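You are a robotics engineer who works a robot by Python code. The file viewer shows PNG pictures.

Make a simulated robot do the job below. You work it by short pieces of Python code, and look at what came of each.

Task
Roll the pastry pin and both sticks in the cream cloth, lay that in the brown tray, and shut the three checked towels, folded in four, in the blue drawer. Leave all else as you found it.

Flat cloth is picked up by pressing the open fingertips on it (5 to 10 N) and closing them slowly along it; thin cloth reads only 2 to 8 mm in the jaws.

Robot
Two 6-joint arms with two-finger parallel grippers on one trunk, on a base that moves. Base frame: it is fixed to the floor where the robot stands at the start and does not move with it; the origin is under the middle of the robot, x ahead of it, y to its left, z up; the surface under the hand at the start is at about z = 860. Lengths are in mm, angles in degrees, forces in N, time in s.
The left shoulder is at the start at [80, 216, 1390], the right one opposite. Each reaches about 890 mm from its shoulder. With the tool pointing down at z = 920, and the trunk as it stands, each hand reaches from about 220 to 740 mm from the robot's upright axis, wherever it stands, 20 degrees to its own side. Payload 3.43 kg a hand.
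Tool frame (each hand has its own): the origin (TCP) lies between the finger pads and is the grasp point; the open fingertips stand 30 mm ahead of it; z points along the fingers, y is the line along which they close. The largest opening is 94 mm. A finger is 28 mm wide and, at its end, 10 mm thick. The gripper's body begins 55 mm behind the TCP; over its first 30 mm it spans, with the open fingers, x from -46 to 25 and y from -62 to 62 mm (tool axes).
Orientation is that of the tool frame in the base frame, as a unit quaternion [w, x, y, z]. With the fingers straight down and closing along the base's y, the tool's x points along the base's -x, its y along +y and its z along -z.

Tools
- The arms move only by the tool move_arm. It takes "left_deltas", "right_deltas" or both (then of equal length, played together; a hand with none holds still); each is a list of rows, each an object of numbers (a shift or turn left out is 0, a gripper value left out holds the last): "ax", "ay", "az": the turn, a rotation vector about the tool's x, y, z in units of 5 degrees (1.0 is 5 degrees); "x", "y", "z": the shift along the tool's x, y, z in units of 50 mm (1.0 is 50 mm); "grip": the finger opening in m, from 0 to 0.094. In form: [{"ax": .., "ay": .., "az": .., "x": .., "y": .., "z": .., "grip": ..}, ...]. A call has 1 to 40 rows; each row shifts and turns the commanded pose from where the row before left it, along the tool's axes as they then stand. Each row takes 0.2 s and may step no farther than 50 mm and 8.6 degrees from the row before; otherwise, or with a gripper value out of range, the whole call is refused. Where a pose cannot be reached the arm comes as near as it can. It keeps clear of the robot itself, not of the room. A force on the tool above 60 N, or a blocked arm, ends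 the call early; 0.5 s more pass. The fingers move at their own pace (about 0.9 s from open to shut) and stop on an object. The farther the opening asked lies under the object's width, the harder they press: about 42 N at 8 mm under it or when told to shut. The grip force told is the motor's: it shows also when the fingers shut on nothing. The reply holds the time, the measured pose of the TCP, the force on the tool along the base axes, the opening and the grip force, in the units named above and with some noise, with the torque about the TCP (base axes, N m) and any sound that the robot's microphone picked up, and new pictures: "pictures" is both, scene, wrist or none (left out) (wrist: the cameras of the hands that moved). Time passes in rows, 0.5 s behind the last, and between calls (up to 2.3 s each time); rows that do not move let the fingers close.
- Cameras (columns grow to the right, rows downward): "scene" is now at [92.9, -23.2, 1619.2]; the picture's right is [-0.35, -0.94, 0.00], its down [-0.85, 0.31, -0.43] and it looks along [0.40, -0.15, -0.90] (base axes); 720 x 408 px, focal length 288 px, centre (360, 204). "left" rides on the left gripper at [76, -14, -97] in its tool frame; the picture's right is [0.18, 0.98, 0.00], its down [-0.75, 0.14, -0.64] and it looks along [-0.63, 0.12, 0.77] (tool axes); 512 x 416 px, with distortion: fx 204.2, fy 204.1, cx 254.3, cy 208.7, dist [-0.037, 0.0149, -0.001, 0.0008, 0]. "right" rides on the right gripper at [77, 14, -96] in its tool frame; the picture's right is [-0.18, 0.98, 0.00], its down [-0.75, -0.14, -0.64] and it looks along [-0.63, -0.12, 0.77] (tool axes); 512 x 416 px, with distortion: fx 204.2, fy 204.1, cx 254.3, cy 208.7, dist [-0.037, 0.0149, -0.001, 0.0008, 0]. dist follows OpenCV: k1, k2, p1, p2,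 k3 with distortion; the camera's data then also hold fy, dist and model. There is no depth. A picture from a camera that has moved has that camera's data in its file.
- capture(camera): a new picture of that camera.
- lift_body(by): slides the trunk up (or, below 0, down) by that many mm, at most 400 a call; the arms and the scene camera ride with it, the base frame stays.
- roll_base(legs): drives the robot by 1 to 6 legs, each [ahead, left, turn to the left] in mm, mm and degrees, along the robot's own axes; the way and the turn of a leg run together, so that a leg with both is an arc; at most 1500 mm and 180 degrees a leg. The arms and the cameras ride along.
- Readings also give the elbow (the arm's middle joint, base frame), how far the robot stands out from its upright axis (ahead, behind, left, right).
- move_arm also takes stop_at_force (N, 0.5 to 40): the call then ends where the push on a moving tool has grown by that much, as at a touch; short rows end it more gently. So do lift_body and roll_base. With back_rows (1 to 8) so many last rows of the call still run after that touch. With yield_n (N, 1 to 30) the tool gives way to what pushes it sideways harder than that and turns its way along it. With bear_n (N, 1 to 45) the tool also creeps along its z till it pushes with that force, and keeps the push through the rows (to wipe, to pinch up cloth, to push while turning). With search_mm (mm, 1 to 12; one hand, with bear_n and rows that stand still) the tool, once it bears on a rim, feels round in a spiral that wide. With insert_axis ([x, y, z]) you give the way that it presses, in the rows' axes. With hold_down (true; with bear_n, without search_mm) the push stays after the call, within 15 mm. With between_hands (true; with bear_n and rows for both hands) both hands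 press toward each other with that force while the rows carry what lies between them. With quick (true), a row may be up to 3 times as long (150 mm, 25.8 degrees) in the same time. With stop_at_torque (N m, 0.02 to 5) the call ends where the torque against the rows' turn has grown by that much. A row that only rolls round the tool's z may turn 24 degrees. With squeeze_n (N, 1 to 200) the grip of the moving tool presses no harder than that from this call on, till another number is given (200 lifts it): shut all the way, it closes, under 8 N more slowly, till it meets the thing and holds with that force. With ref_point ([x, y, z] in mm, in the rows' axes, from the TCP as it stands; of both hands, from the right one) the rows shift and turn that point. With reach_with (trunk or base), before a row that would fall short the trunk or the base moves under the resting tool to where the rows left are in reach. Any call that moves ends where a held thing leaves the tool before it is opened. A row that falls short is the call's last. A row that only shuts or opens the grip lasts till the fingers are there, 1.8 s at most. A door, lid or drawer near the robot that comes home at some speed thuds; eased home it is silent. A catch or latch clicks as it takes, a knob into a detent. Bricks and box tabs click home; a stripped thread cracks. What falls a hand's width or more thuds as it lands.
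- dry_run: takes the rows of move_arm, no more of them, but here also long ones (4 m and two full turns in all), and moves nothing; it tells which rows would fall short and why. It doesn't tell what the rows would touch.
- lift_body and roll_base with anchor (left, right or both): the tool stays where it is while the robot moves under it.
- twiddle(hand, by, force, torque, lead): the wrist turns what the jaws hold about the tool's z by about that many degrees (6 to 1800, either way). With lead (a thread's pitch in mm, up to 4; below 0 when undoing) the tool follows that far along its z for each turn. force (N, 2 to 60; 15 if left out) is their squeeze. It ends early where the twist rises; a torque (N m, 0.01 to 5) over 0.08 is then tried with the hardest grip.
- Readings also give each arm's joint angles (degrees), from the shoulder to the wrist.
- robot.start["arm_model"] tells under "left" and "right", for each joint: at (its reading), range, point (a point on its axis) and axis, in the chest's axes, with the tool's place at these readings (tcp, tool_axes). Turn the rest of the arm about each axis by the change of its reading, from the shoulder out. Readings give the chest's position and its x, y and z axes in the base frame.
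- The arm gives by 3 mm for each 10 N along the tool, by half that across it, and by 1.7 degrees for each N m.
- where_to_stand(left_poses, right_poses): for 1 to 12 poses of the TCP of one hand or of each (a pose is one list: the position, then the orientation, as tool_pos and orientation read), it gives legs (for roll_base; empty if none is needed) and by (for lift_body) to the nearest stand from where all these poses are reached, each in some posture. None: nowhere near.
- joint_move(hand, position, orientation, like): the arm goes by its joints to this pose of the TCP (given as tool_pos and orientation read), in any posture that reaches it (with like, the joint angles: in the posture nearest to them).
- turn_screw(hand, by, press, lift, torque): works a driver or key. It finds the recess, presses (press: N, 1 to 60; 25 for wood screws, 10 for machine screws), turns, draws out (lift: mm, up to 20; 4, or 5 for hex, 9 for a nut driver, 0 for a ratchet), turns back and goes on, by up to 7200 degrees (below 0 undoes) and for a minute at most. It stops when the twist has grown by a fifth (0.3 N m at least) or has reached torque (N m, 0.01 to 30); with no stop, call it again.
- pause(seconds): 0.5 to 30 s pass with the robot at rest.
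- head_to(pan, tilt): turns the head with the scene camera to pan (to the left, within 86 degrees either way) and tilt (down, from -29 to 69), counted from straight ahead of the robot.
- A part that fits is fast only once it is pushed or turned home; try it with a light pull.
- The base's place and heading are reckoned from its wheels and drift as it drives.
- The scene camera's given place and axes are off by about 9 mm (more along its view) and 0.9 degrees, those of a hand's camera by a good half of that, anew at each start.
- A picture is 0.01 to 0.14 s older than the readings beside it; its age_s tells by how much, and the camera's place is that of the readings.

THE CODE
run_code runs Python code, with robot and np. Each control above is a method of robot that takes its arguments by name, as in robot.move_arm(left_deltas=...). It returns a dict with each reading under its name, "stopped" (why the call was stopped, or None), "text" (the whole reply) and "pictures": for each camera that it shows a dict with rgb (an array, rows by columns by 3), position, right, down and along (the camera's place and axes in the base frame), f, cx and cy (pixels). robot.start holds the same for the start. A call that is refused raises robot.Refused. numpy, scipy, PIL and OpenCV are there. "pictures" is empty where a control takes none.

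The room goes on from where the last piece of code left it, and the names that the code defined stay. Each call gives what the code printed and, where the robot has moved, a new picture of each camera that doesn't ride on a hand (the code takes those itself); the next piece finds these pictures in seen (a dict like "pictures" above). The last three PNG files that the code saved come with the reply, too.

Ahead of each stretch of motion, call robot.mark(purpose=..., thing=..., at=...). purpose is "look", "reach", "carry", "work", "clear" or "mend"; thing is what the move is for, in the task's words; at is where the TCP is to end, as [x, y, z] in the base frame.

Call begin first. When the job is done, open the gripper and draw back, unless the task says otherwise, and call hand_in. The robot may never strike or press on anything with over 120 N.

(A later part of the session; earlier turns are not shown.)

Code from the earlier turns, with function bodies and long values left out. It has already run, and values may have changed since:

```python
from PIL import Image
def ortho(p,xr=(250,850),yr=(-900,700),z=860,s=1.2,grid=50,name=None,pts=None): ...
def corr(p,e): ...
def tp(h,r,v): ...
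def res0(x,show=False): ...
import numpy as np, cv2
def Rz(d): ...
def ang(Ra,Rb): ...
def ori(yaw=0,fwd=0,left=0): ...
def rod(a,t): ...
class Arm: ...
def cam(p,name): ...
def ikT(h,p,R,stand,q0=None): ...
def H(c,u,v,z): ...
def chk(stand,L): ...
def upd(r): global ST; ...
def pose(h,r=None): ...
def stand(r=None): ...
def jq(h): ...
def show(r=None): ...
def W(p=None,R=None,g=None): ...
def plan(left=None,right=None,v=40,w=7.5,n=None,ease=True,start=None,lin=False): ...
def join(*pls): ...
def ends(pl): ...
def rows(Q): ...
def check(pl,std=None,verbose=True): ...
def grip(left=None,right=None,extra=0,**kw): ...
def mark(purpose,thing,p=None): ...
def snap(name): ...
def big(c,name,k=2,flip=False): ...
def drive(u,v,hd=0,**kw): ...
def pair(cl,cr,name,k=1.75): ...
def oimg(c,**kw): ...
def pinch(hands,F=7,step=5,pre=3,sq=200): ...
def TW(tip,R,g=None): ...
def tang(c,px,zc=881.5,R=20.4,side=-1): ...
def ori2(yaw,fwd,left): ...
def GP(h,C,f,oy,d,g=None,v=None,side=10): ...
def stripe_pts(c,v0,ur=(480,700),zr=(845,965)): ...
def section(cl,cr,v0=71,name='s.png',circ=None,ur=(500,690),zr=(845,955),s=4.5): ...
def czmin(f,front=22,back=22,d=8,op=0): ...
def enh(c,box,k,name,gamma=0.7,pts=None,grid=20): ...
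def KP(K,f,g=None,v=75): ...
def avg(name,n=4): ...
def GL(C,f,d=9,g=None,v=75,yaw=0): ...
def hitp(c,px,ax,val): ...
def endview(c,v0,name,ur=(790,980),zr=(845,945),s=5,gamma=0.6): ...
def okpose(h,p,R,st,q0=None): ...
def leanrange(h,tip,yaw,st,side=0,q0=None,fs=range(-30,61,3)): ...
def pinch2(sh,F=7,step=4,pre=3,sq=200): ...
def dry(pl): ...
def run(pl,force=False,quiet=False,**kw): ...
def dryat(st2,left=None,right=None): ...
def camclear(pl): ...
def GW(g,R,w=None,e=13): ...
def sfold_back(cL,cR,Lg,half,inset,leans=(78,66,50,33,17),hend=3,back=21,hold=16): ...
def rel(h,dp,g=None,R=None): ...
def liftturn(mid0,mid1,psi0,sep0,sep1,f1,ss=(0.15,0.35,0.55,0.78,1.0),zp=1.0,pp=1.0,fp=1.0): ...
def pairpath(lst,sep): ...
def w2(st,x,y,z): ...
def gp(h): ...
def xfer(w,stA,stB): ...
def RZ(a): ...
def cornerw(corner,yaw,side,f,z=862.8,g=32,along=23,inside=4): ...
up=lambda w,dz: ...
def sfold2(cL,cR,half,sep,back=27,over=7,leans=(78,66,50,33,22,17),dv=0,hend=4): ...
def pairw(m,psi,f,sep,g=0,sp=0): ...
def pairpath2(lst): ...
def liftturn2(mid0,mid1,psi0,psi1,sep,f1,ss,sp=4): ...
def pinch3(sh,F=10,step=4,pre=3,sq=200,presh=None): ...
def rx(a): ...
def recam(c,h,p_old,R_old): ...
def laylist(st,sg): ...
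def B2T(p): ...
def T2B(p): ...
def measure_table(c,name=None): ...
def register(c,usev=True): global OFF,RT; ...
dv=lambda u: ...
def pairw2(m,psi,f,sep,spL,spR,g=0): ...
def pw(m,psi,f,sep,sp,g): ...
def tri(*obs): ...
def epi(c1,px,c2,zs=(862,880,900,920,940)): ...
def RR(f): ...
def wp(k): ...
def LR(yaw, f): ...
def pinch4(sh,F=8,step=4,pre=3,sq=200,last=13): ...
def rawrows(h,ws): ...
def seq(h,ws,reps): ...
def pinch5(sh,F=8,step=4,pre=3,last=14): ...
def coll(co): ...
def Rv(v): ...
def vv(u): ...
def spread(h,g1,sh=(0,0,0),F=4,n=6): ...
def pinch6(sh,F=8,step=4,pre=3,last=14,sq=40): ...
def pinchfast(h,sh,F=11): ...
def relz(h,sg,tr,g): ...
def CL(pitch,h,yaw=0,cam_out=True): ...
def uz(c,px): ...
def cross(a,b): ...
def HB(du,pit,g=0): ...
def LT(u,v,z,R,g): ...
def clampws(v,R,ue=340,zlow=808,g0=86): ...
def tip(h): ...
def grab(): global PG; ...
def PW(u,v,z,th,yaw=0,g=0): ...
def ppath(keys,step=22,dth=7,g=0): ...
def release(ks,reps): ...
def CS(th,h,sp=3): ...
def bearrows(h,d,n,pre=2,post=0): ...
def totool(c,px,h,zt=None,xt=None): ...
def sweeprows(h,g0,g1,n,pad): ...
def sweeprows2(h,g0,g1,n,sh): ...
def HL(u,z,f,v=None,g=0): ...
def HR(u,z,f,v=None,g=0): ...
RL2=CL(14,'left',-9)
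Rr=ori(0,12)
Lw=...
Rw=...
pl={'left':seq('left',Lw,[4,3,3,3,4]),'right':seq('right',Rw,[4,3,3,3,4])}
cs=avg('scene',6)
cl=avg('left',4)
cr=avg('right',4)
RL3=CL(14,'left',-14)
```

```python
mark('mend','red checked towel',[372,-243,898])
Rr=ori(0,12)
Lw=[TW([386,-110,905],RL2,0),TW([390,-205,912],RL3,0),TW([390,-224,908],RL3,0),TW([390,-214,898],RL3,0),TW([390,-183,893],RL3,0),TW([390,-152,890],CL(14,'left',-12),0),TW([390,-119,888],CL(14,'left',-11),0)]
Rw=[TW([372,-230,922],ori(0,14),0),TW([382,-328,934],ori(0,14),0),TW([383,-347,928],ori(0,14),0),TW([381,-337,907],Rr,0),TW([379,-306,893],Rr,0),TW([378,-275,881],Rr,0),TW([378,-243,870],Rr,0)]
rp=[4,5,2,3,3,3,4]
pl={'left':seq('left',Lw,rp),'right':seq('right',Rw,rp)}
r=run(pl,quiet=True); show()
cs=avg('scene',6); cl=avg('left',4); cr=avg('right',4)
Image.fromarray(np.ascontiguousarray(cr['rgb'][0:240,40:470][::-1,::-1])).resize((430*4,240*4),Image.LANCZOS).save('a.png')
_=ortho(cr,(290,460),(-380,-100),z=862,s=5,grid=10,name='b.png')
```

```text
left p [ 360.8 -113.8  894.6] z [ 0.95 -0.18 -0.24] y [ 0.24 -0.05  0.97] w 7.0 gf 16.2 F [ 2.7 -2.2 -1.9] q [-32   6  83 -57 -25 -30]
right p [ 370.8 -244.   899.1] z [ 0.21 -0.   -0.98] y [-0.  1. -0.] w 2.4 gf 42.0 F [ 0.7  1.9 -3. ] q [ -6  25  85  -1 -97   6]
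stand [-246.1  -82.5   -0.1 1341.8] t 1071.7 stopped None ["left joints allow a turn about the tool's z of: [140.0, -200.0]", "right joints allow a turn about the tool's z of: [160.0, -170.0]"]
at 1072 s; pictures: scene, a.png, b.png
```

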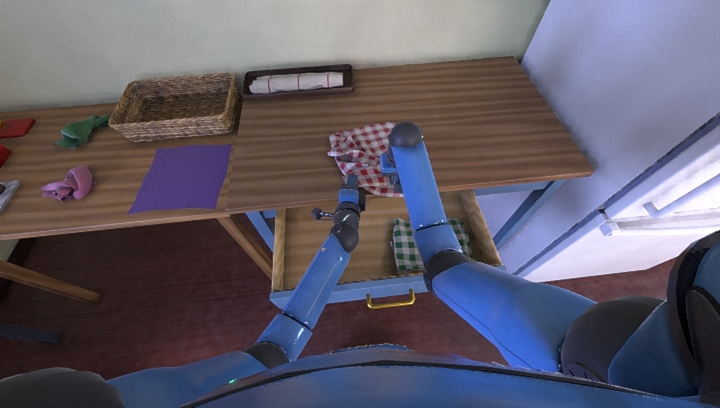

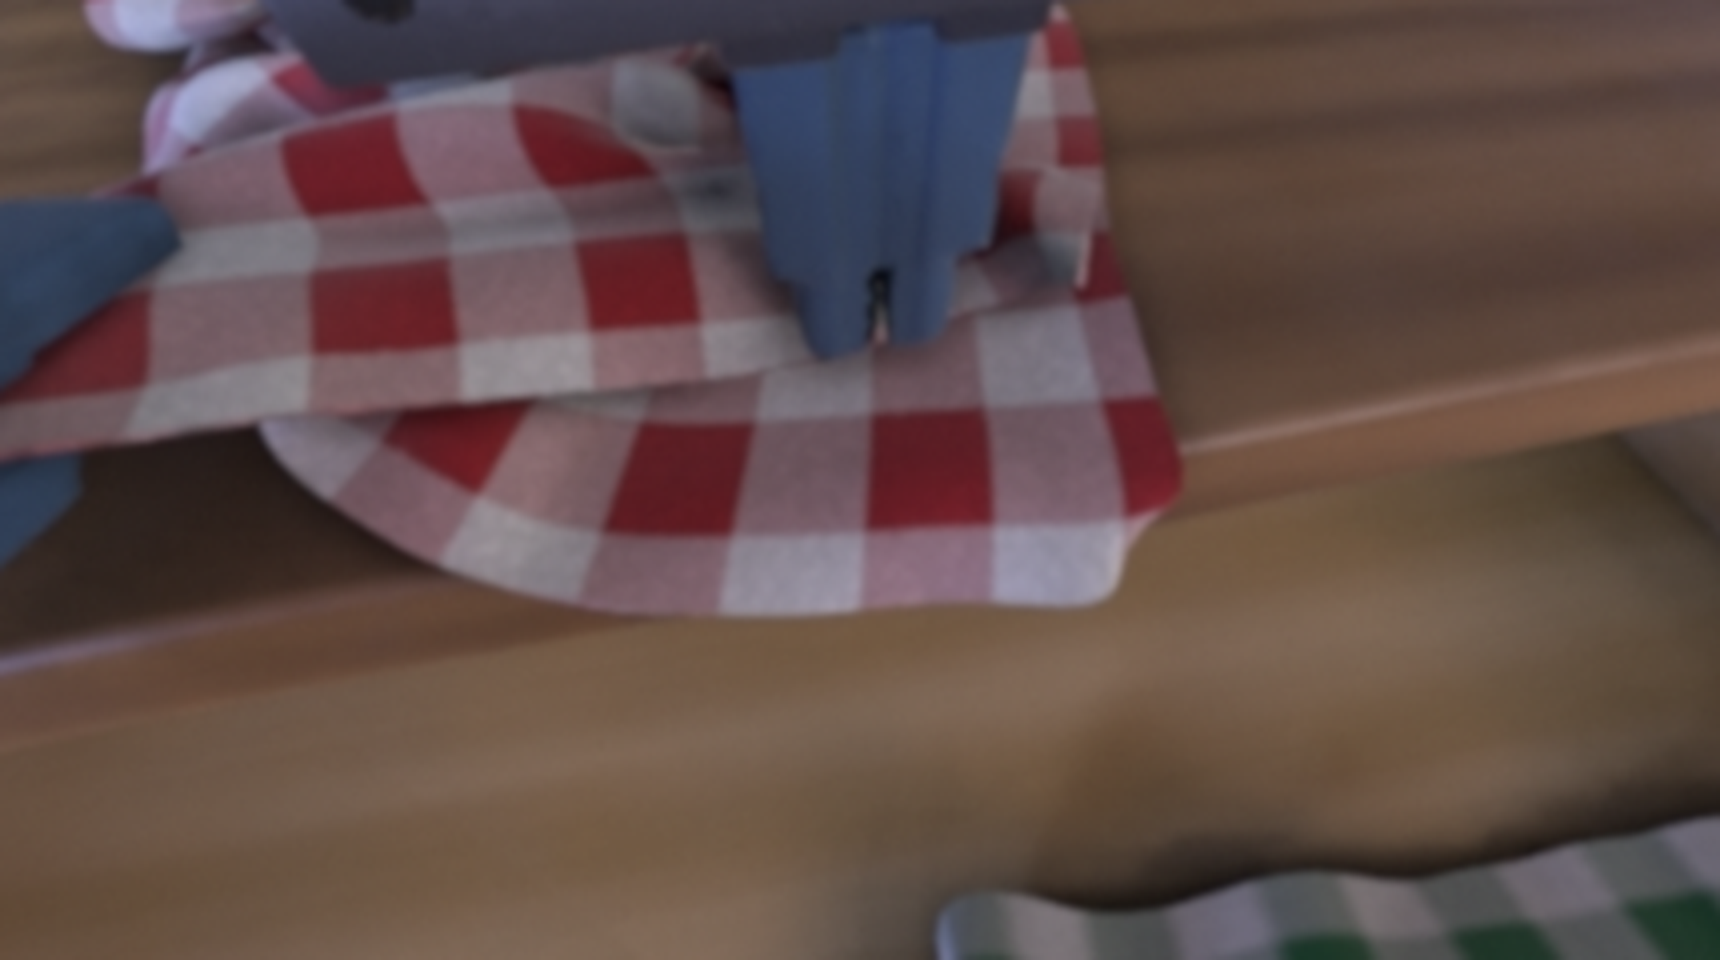

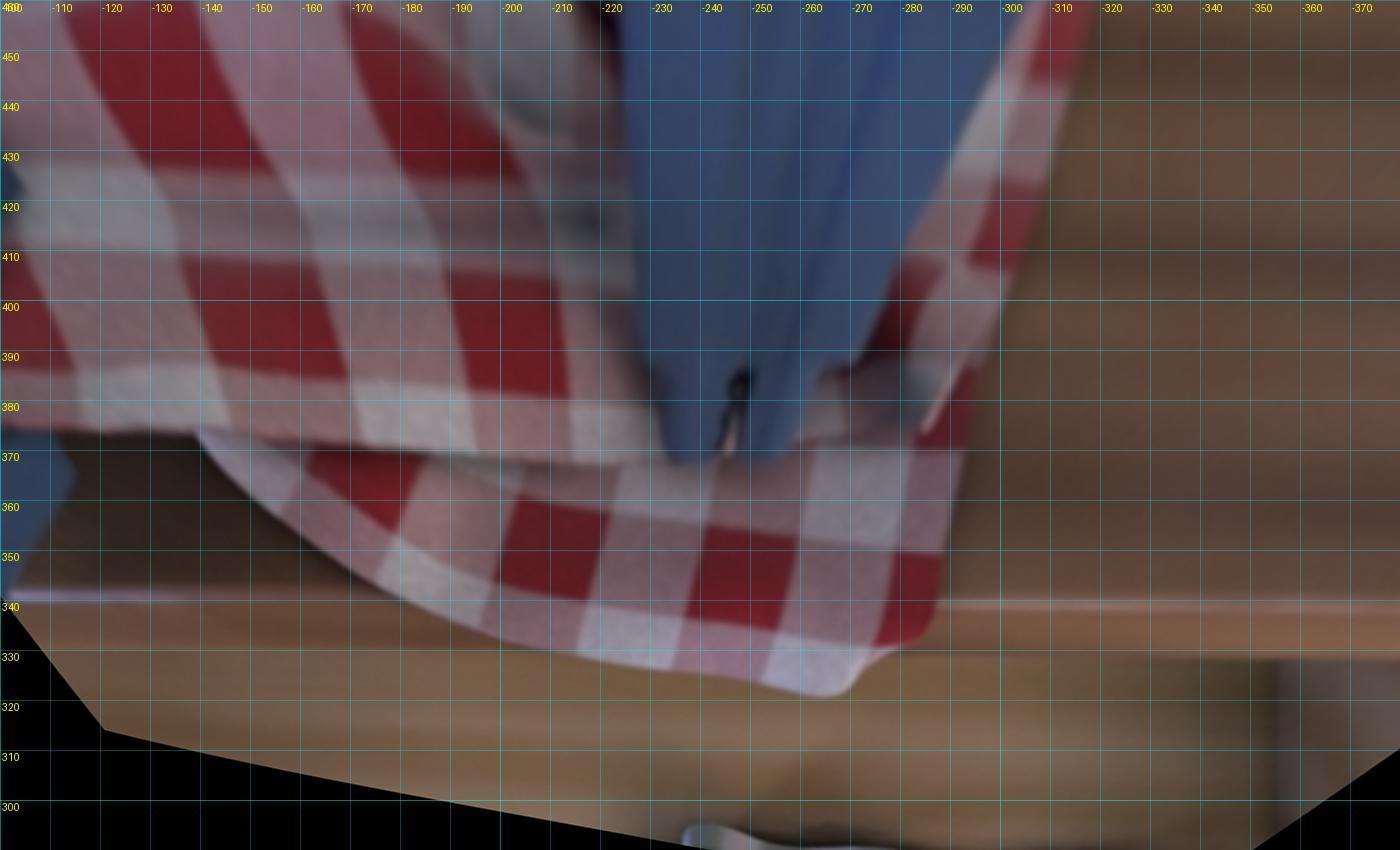

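```python
mark('work','red checked towel',[311,-239,902])
RL4=CL(14,'left',-11)
Lw=[TW([390,-119,887],RL4,0),TW([375,-119,886],RL4,0),TW([374,-119,886],RL4,0),TW([362,-119,885],RL4,0)]
Rw=[TW([378,-243,864.5],Rr,0),TW([363,-242,864.5],Rr,0),TW([360,-241,874],Rr,0),TW([317,-238,872],RZ(-6)@Rr,0)]
rp=[2,3,2,8]
pl={'left':seq('left',Lw,rp),'right':seq('right',Rw,rp)}
r=run(pl,quiet=True); show()
cs=avg('scene',6); cl=avg('left',4); cr=avg('right',4)
Image.fromarray(np.ascontiguousarray(cr['rgb'][0:240,40:470][::-1,::-1])).resize((430*4,240*4),Image.LANCZOS).save('a.png')
_=ortho(cr,(260,430),(-380,-100),z=862,s=5,grid=10,name='b.png')
big(cl,'c.png',2)
```

```text
left p [ 333.5 -113.4  892.5] z [ 0.95 -0.18 -0.24] y [ 0.24 -0.05  0.97] w 7.0 gf 15.8 F [ 1.3  0.8 -2. ] q [-34   2  87 -59 -27 -28]
right p [ 310.9 -237.3  901.8] z [ 0.21 -0.02 -0.98] y [0.1  0.99 0.  ] w 2.4 gf 41.9 F [ 3.3  0.4 -1.8] q [  -8   16   99   -3 -103   13]
stand [-246.4  -82.    -0.1 1341.8] t 1075.1 stopped None ["left joints allow a turn about the tool's z of: [140.0, -200.0]", "right joints allow a turn about the tool's z of: [150.0, -180.0]"]
at 1075 s; pictures: scene, a.png, b.png, c.png
```

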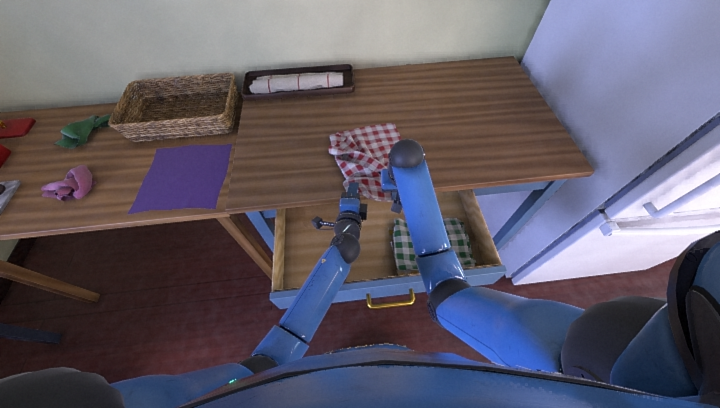

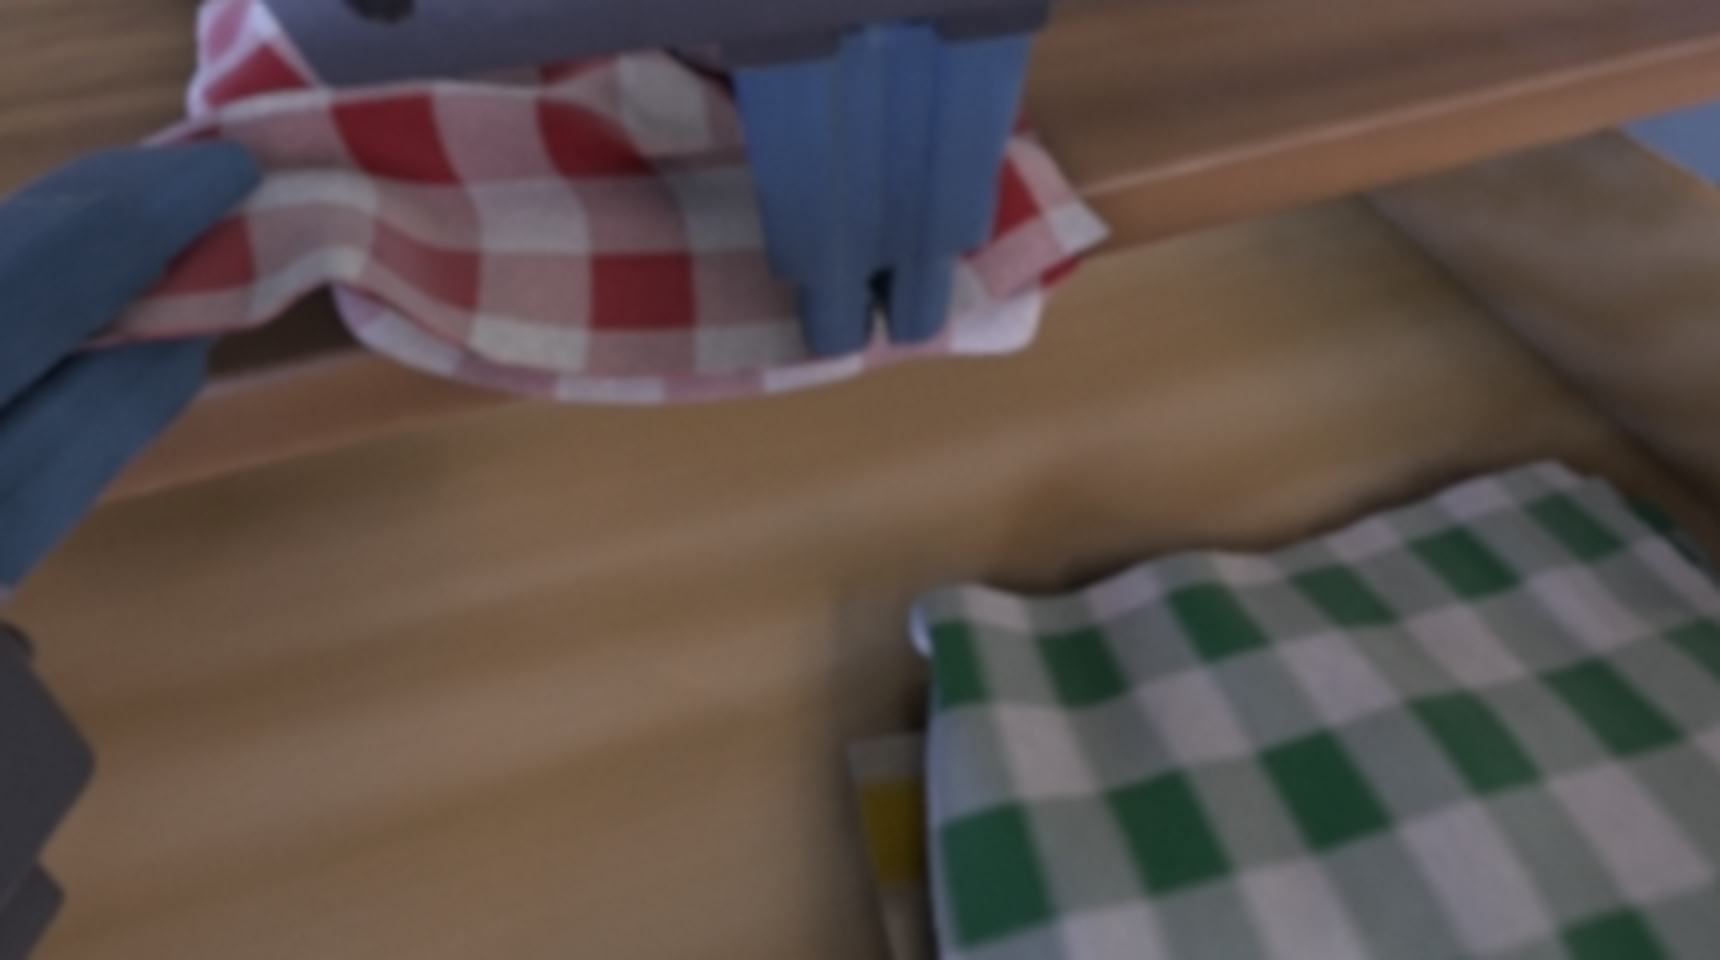

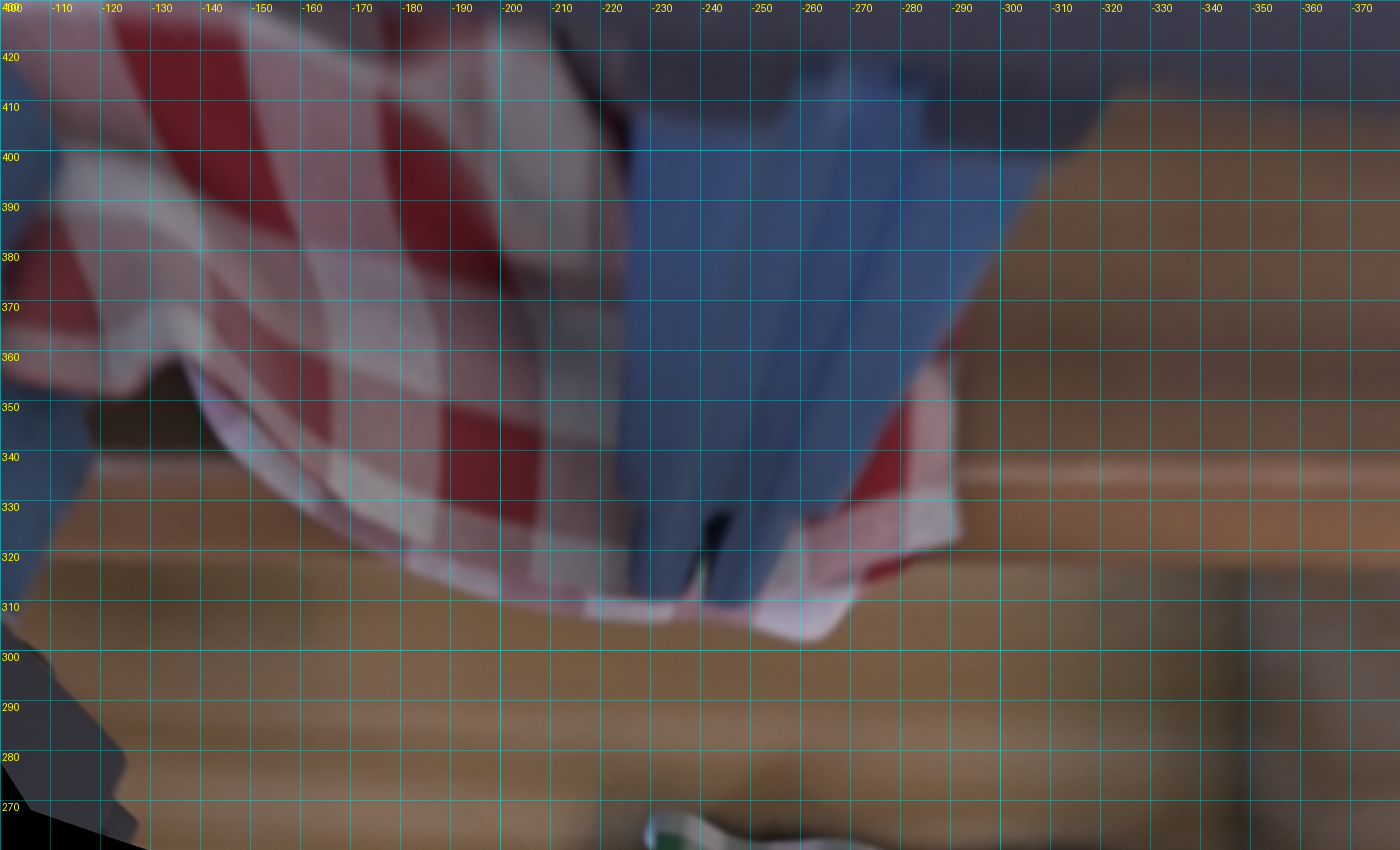

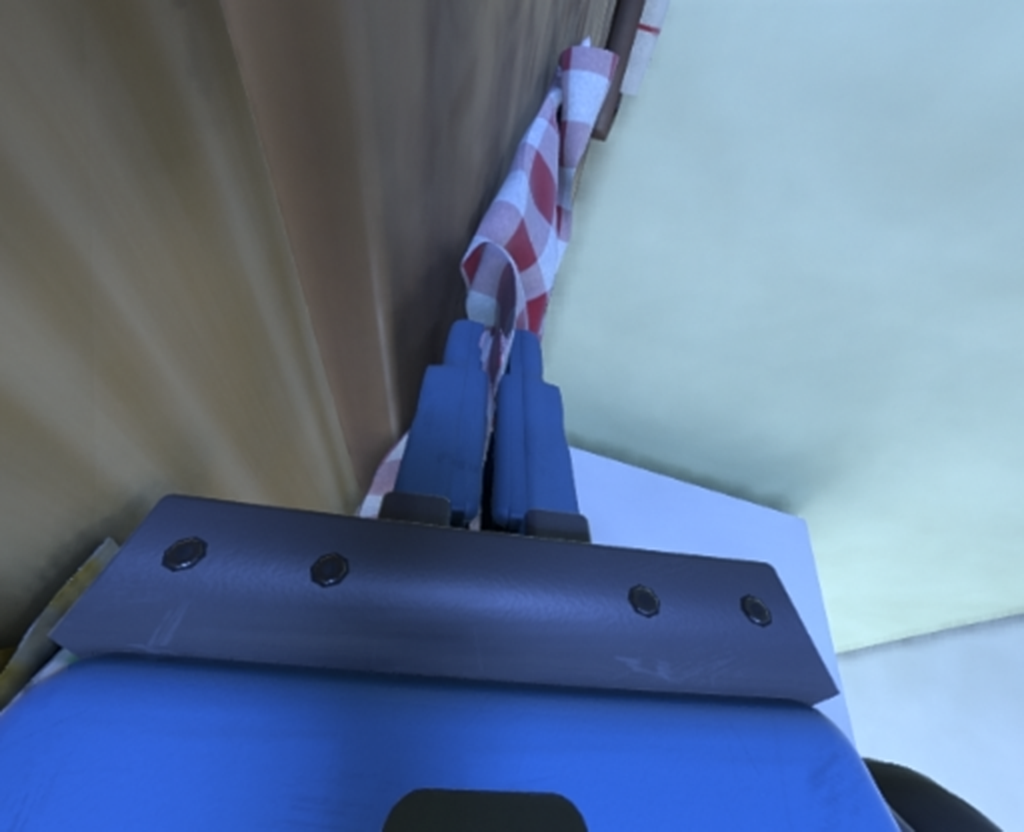

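```python
mark('reach','red checked towel',[258,-268,872])
Rq=RZ(-10)@Rr; RRc=CL(14,'right',5)
Q1=seq('right',[TW([313,-238,866],Rq,0),TW([313,-240,865],Rq,22),TW([313,-240,865],Rq,26),TW([303,-243,893],Rq,28)],[2,2,1,3])
r=run({'right':Q1},quiet=True)
pl=plan(right=[W([270,-262,915],RZ(40)@ori(0,45),55),W([250,-270,874],RRc,80)],v=25,w=8)
for q in pl['right']: print(q[0].round(0),(q[0]+q[1]@np.array([77,14,-96])).round(0),(q[0]+30*q[1][:,2]).round(0))
d=dry(pl)
```

```text
[ 297. -242.  922.] [ 206. -211. 1000.] [ 303. -243.  893.]
[ 295. -243.  922.] [ 201. -218.  998.] [ 302. -244.  893.]
[ 293. -245.  922.] [ 192. -232.  993.] [ 301. -244.  893.]
[ 290. -248.  922.] [ 184. -247.  986.] [ 300. -245.  894.]
[ 287. -250.  921.] [ 178. -262.  979.] [ 298. -246.  894.]
[ 284. -253.  921.] [ 173. -277.  971.] [ 296. -246.  894.]
[ 281. -255.  920.] [ 170. -290.  963.] [ 294. -247.  894.]
[ 278. -257.  919.] [ 169. -302.  955.] [ 292. -247.  894.]
[ 276. -259.  918.] [ 168. -312.  947.] [ 290. -247.  894.]
[ 273. -260.  917.] [ 168. -320.  940.] [ 289. -248.  894.]
[ 271. -261.  916.] [ 168. -327.  933.] [ 287. -248.  894.]
[ 269. -262.  915.] [ 167. -331.  926.] [ 286. -248.  894.]
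[ 267. -263.  913.] [ 167. -335.  920.] [ 285. -249.  893.]
[ 266. -264.  911.] [ 167. -339.  914.] [ 283. -250.  892.]
[ 264. -265.  909.] [ 167. -343.  909.] [ 282. -251.  890.]
[ 262. -266.  907.] [ 167. -346.  905.] [ 281. -252.  888.]
[ 260. -267.  904.] [ 168. -349.  901.] [ 281. -254.  886.]
[ 259. -267.  901.] [ 168. -351.  898.] [ 280. -255.  884.]
[ 257. -268.  898.] [ 168. -354.  896.] [ 280. -257.  881.]
[ 256. -268.  895.] [ 168. -356.  894.] [ 279. -259.  879.]
[ 254. -269.  891.] [ 167. -357.  892.] [ 279. -261.  876.]
[ 253. -269.  888.] [ 166. -357.  890.] [ 279. -263.  874.]
[ 252. -270.  884.] [ 165. -357.  889.] [ 279. -264.  871.]
[ 251. -270.  880.] [ 163. -357.  887.] [ 279. -266.  869.]
[ 250. -270.  876.] [ 161. -356.  885.] [ 279. -267.  868.]
[ 250. -270.  874.] [ 161. -355.  884.] [ 279. -267.  867.]
DRY: every row is in reach
at 1077 s; pictures: scene
```

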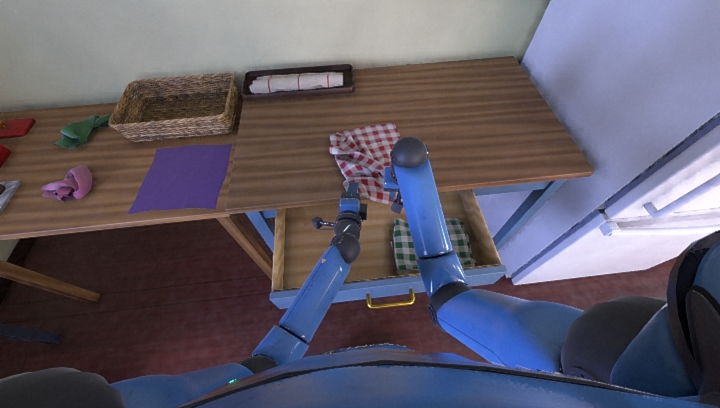

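```python
cr1=avg('right',4)
Image.fromarray(np.ascontiguousarray(cr1['rgb'][0:240,40:470][::-1,::-1])).resize((430*4,240*4),Image.LANCZOS).save('a.png')
r=run(pl,quiet=True); show()
cs=avg('scene',6); cl=avg('left',4); cr=avg('right',4)
_=ortho(cs,(250,720),(-380,100),z=862,s=2.4,grid=50,name='b.png')
_=enh(cr,(140,60,380,280),6,'c.png',0.8,grid=10)
```

```text
left p [ 333.6 -113.4  892.4] z [ 0.95 -0.18 -0.24] y [ 0.24 -0.05  0.97] w 7.0 gf 16.2 F [ 1.4  0.8 -1.9] q [-34   2  87 -59 -27 -28]
right p [ 249.8 -269.4  874. ] z [ 0.97  0.09 -0.25] y [-0.25 -0.02 -0.97] w 81.1 gf 0.2 F [-0.6 -0.6 -6.5] q [  -3  -21  106   12  -10 -103]
stand [-246.3  -82.2   -0.1 1341.8] t 1083.1 stopped None ["right joints allow a turn about the tool's z of: [280.0, -70.0]"]
at 1083 s; pictures: scene, a.png, b.png, c.png
```

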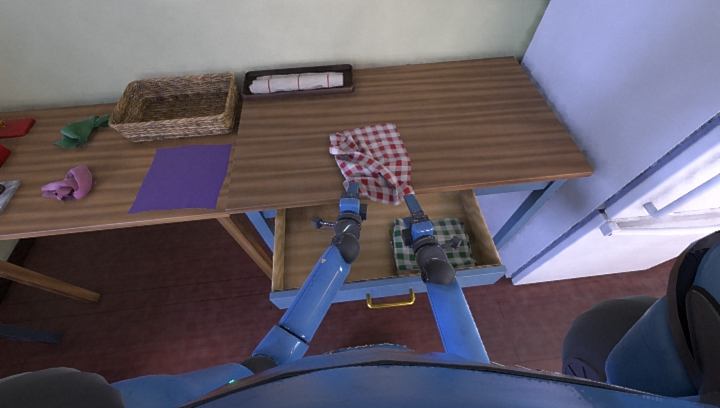

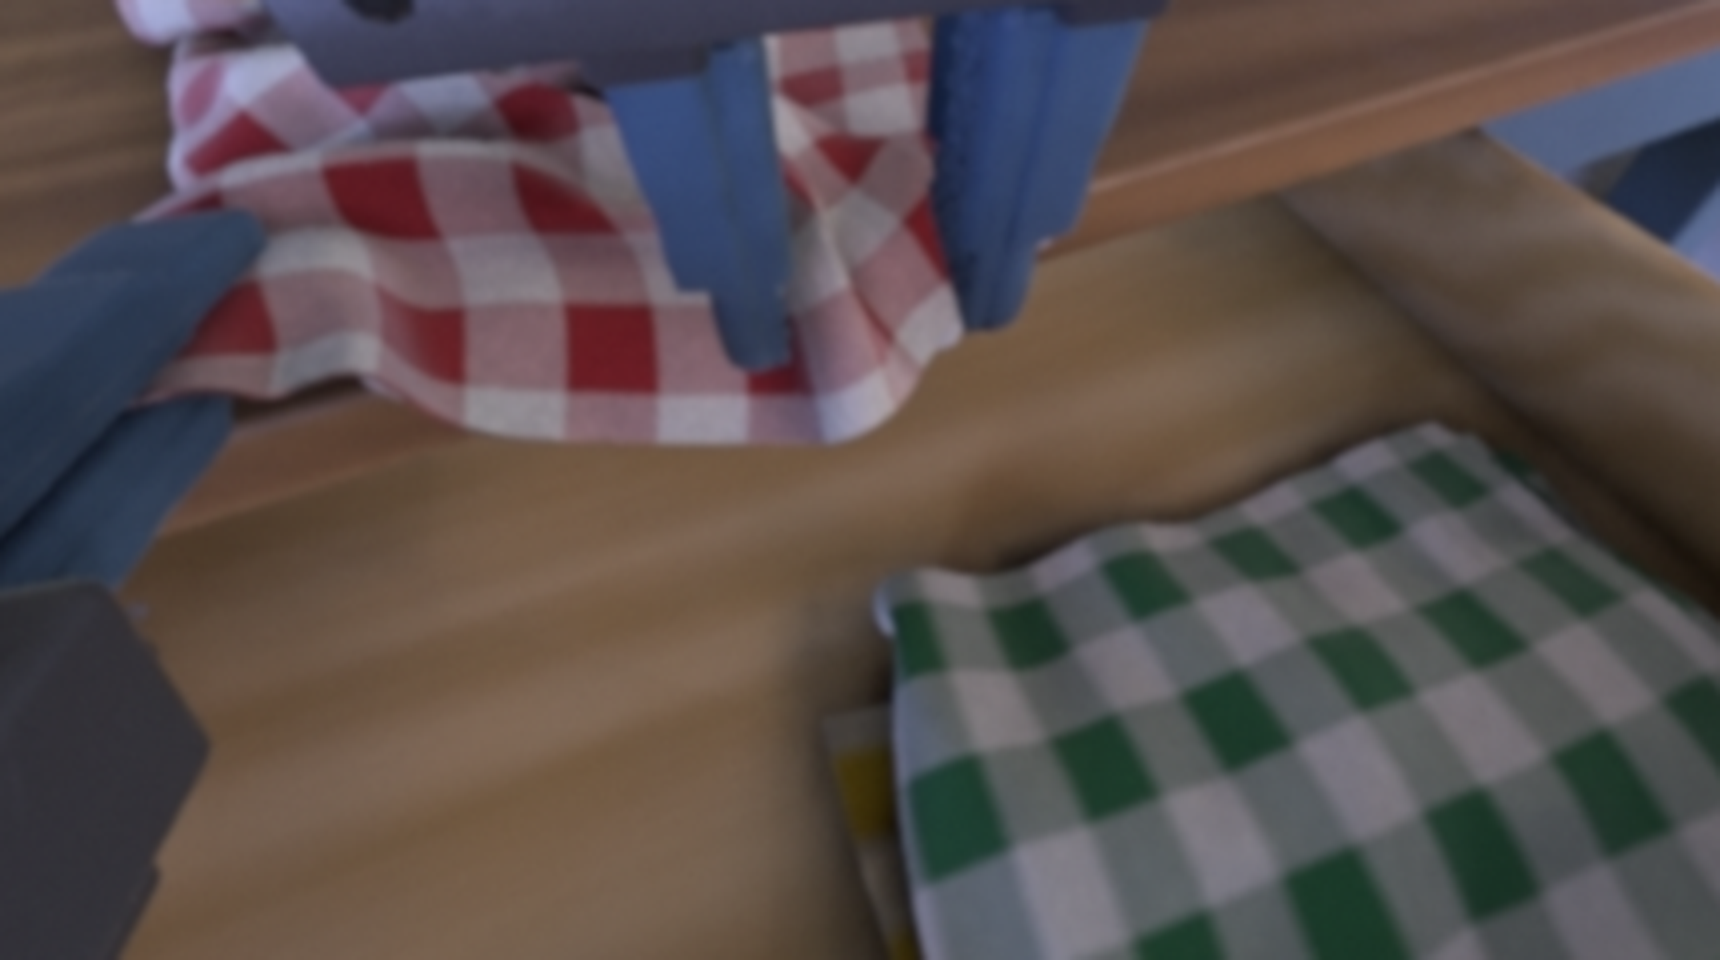

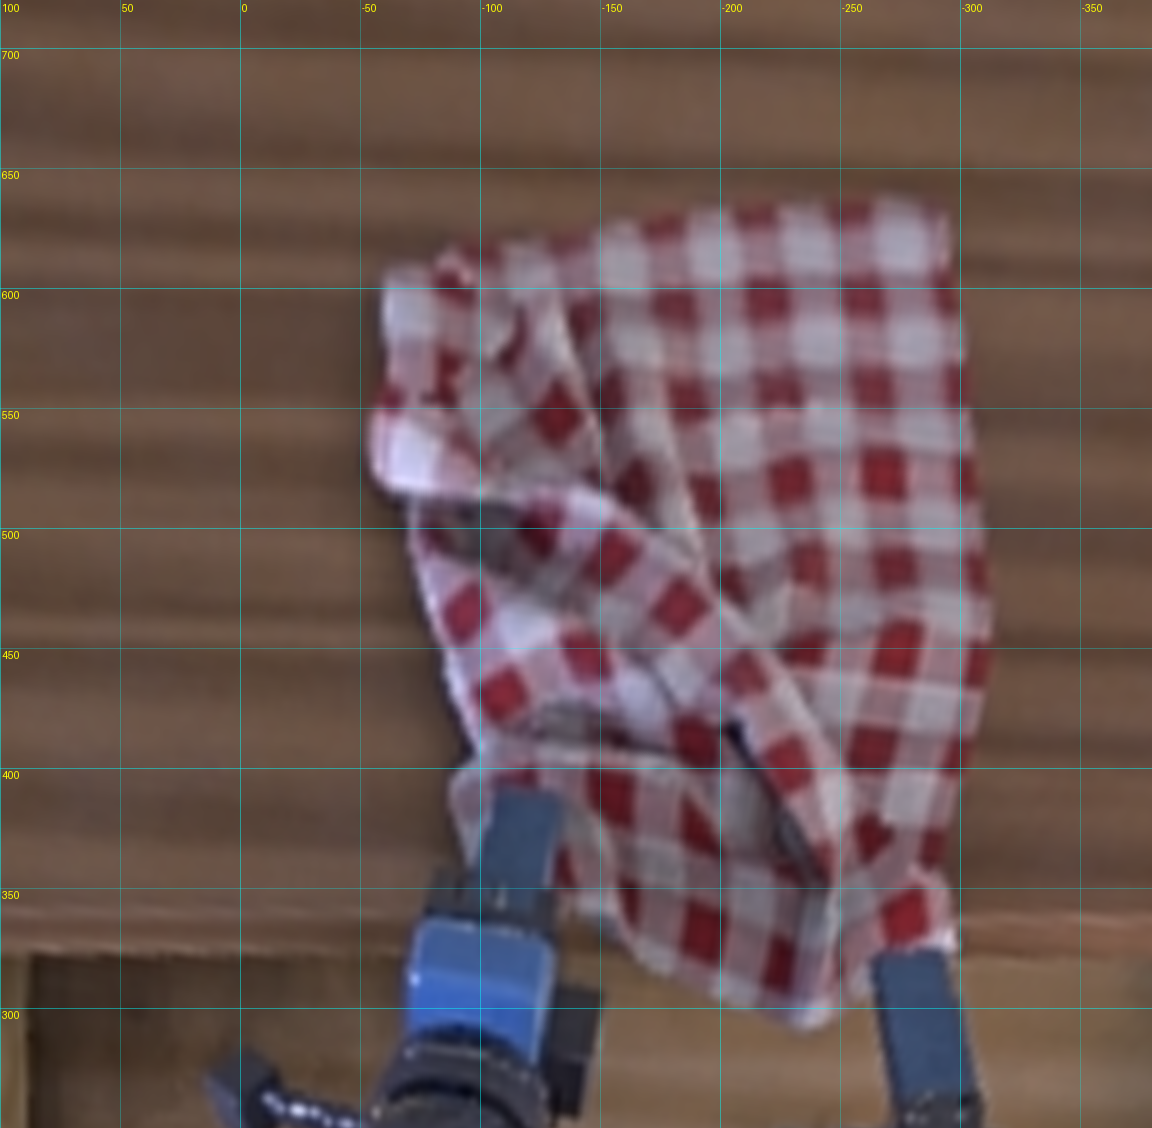

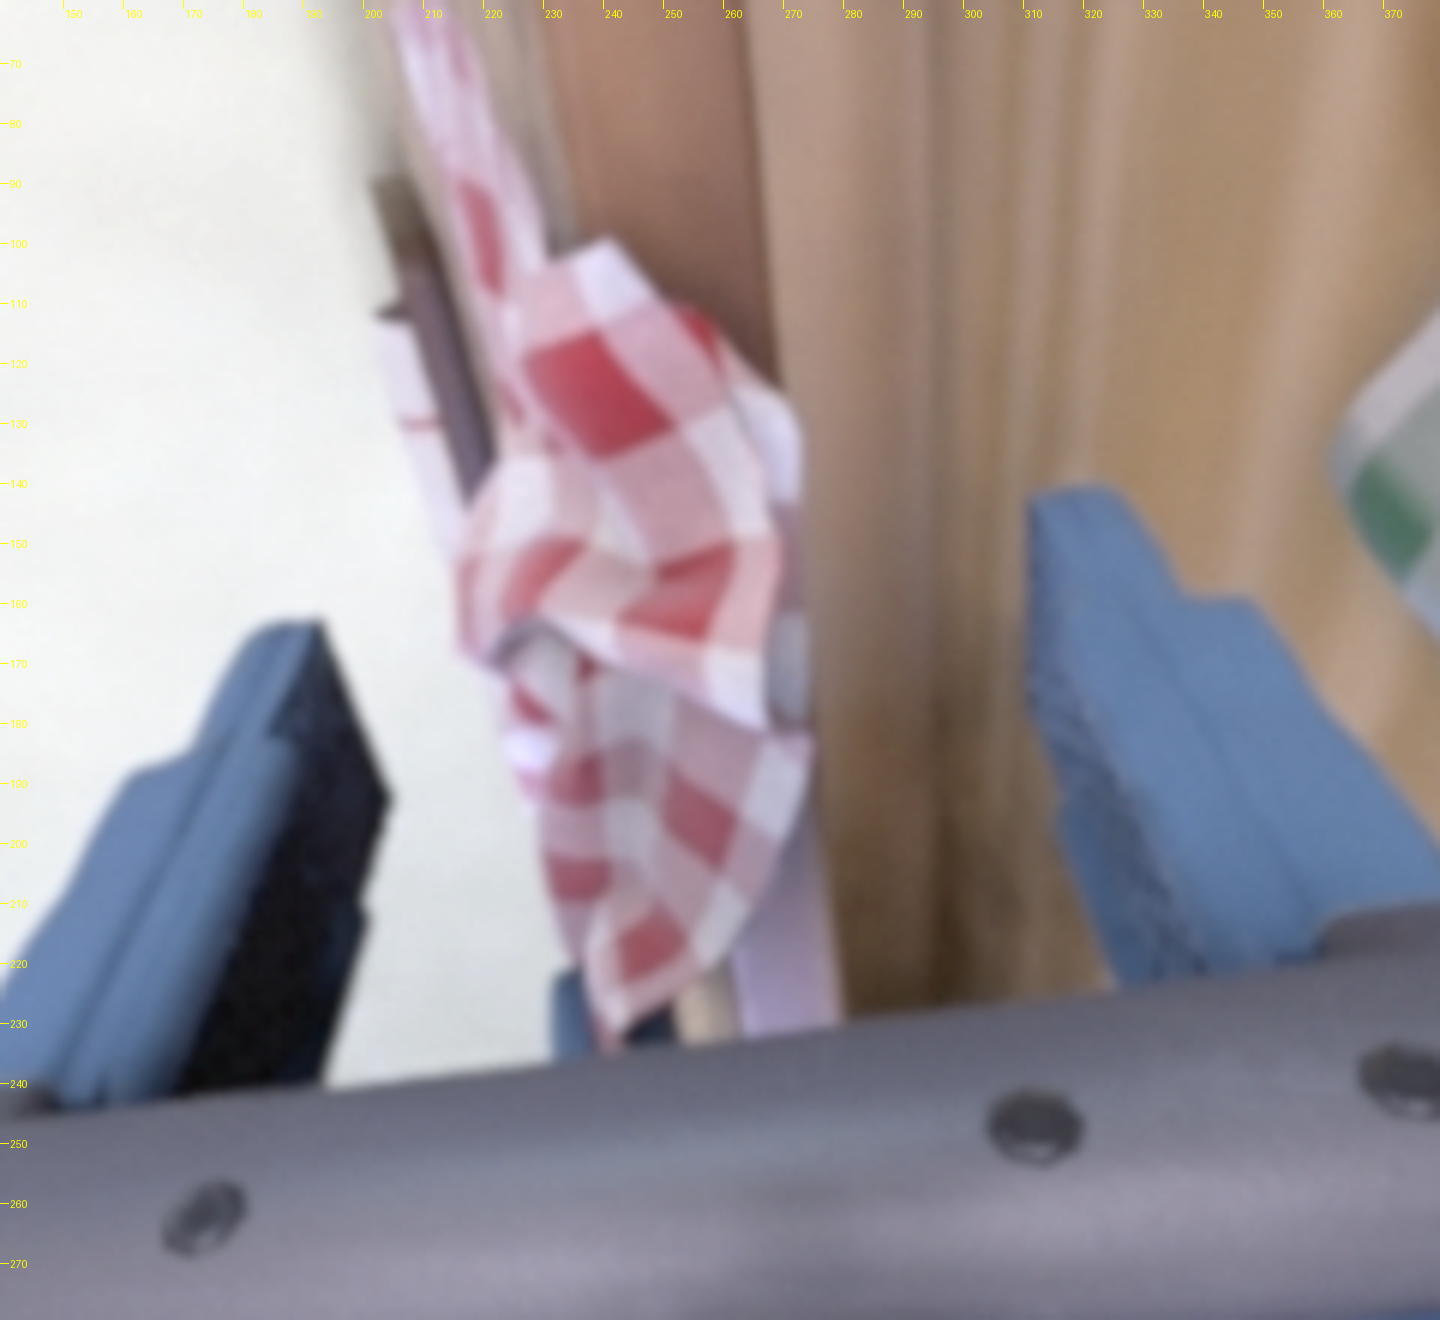

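```python
for nm,px,v_ in [('L1 hem',(273,133),-262),('L1 hem2',(273.5,162),-240),('A',(256,111),-284),('B',(240.5,99),-294),('L2 hem',(262,126),-266),('L2 hem ridge',(267,180),-238),('ridge top',(216,160),-245)]:
    print(nm,hitp(cr,px,1,v_).round(1))
print(pose('right')[0])
```

```text
L1 hem [ 338. -262.  831.]
L1 hem2 [ 323. -240.  838.]
A [ 344. -284.  843.]
B [ 354. -294.  854.]
L2 hem [ 351. -266.  838.]
L2 hem ridge [ 301. -238.  852.]
ridge top [ 349. -245.  892.]
[ 249.82801114 -269.43139426  874.        ]
at 1083 s; pictures: none, as the robot has not moved
```

```python
mark('reach','red checked towel',[308,-270,878])
R_=RRc; v_=-268
ws=[LT(300,v_-3,824,R_,82),LT(341,v_,823,R_,82),LT(335,v_,842,R_,60),LT(335,v_,857,R_,34),LT(336,v_,865,R_,14),TW([337,v_,871],R_,0),TW([337,v_,871],R_,0)]
pl={'right':seq('right',ws,[2,3,3,2,2,1,1])}
r=run(pl,quiet=True); show()
cs=avg('scene',6); cl=avg('left',4); cr=avg('right',4)
_=ortho(cs,(250,720),(-380,100),z=862,s=2.4,grid=50,name='b.png')
_=enh(cr,(140,40,380,260),6,'c.png',0.8,grid=10)
```

```text
left p [ 339.2 -115.3  888.8] z [ 0.95 -0.18 -0.25] y [ 0.24 -0.05  0.97] w 7.0 gf 15.8 F [-2.1  2.3 -2.3] q [-35   2  87 -59 -27 -28]
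right p [ 315.9 -271.   856. ] z [ 0.95  0.09 -0.29] y [-0.29 -0.   -0.96] w 31.4 gf 41.3 F [ 19.3  -3.7 -44.3] q [  -2  -11   97   14  -13 -103]
stand [-237.2  -84.8   -0.1 1341.7] t 1086.0 stopped None ["right joints allow a turn about the tool's z of: [280.0, -70.0]"]
at 1086 s; pictures: scene, b.png, c.png
```

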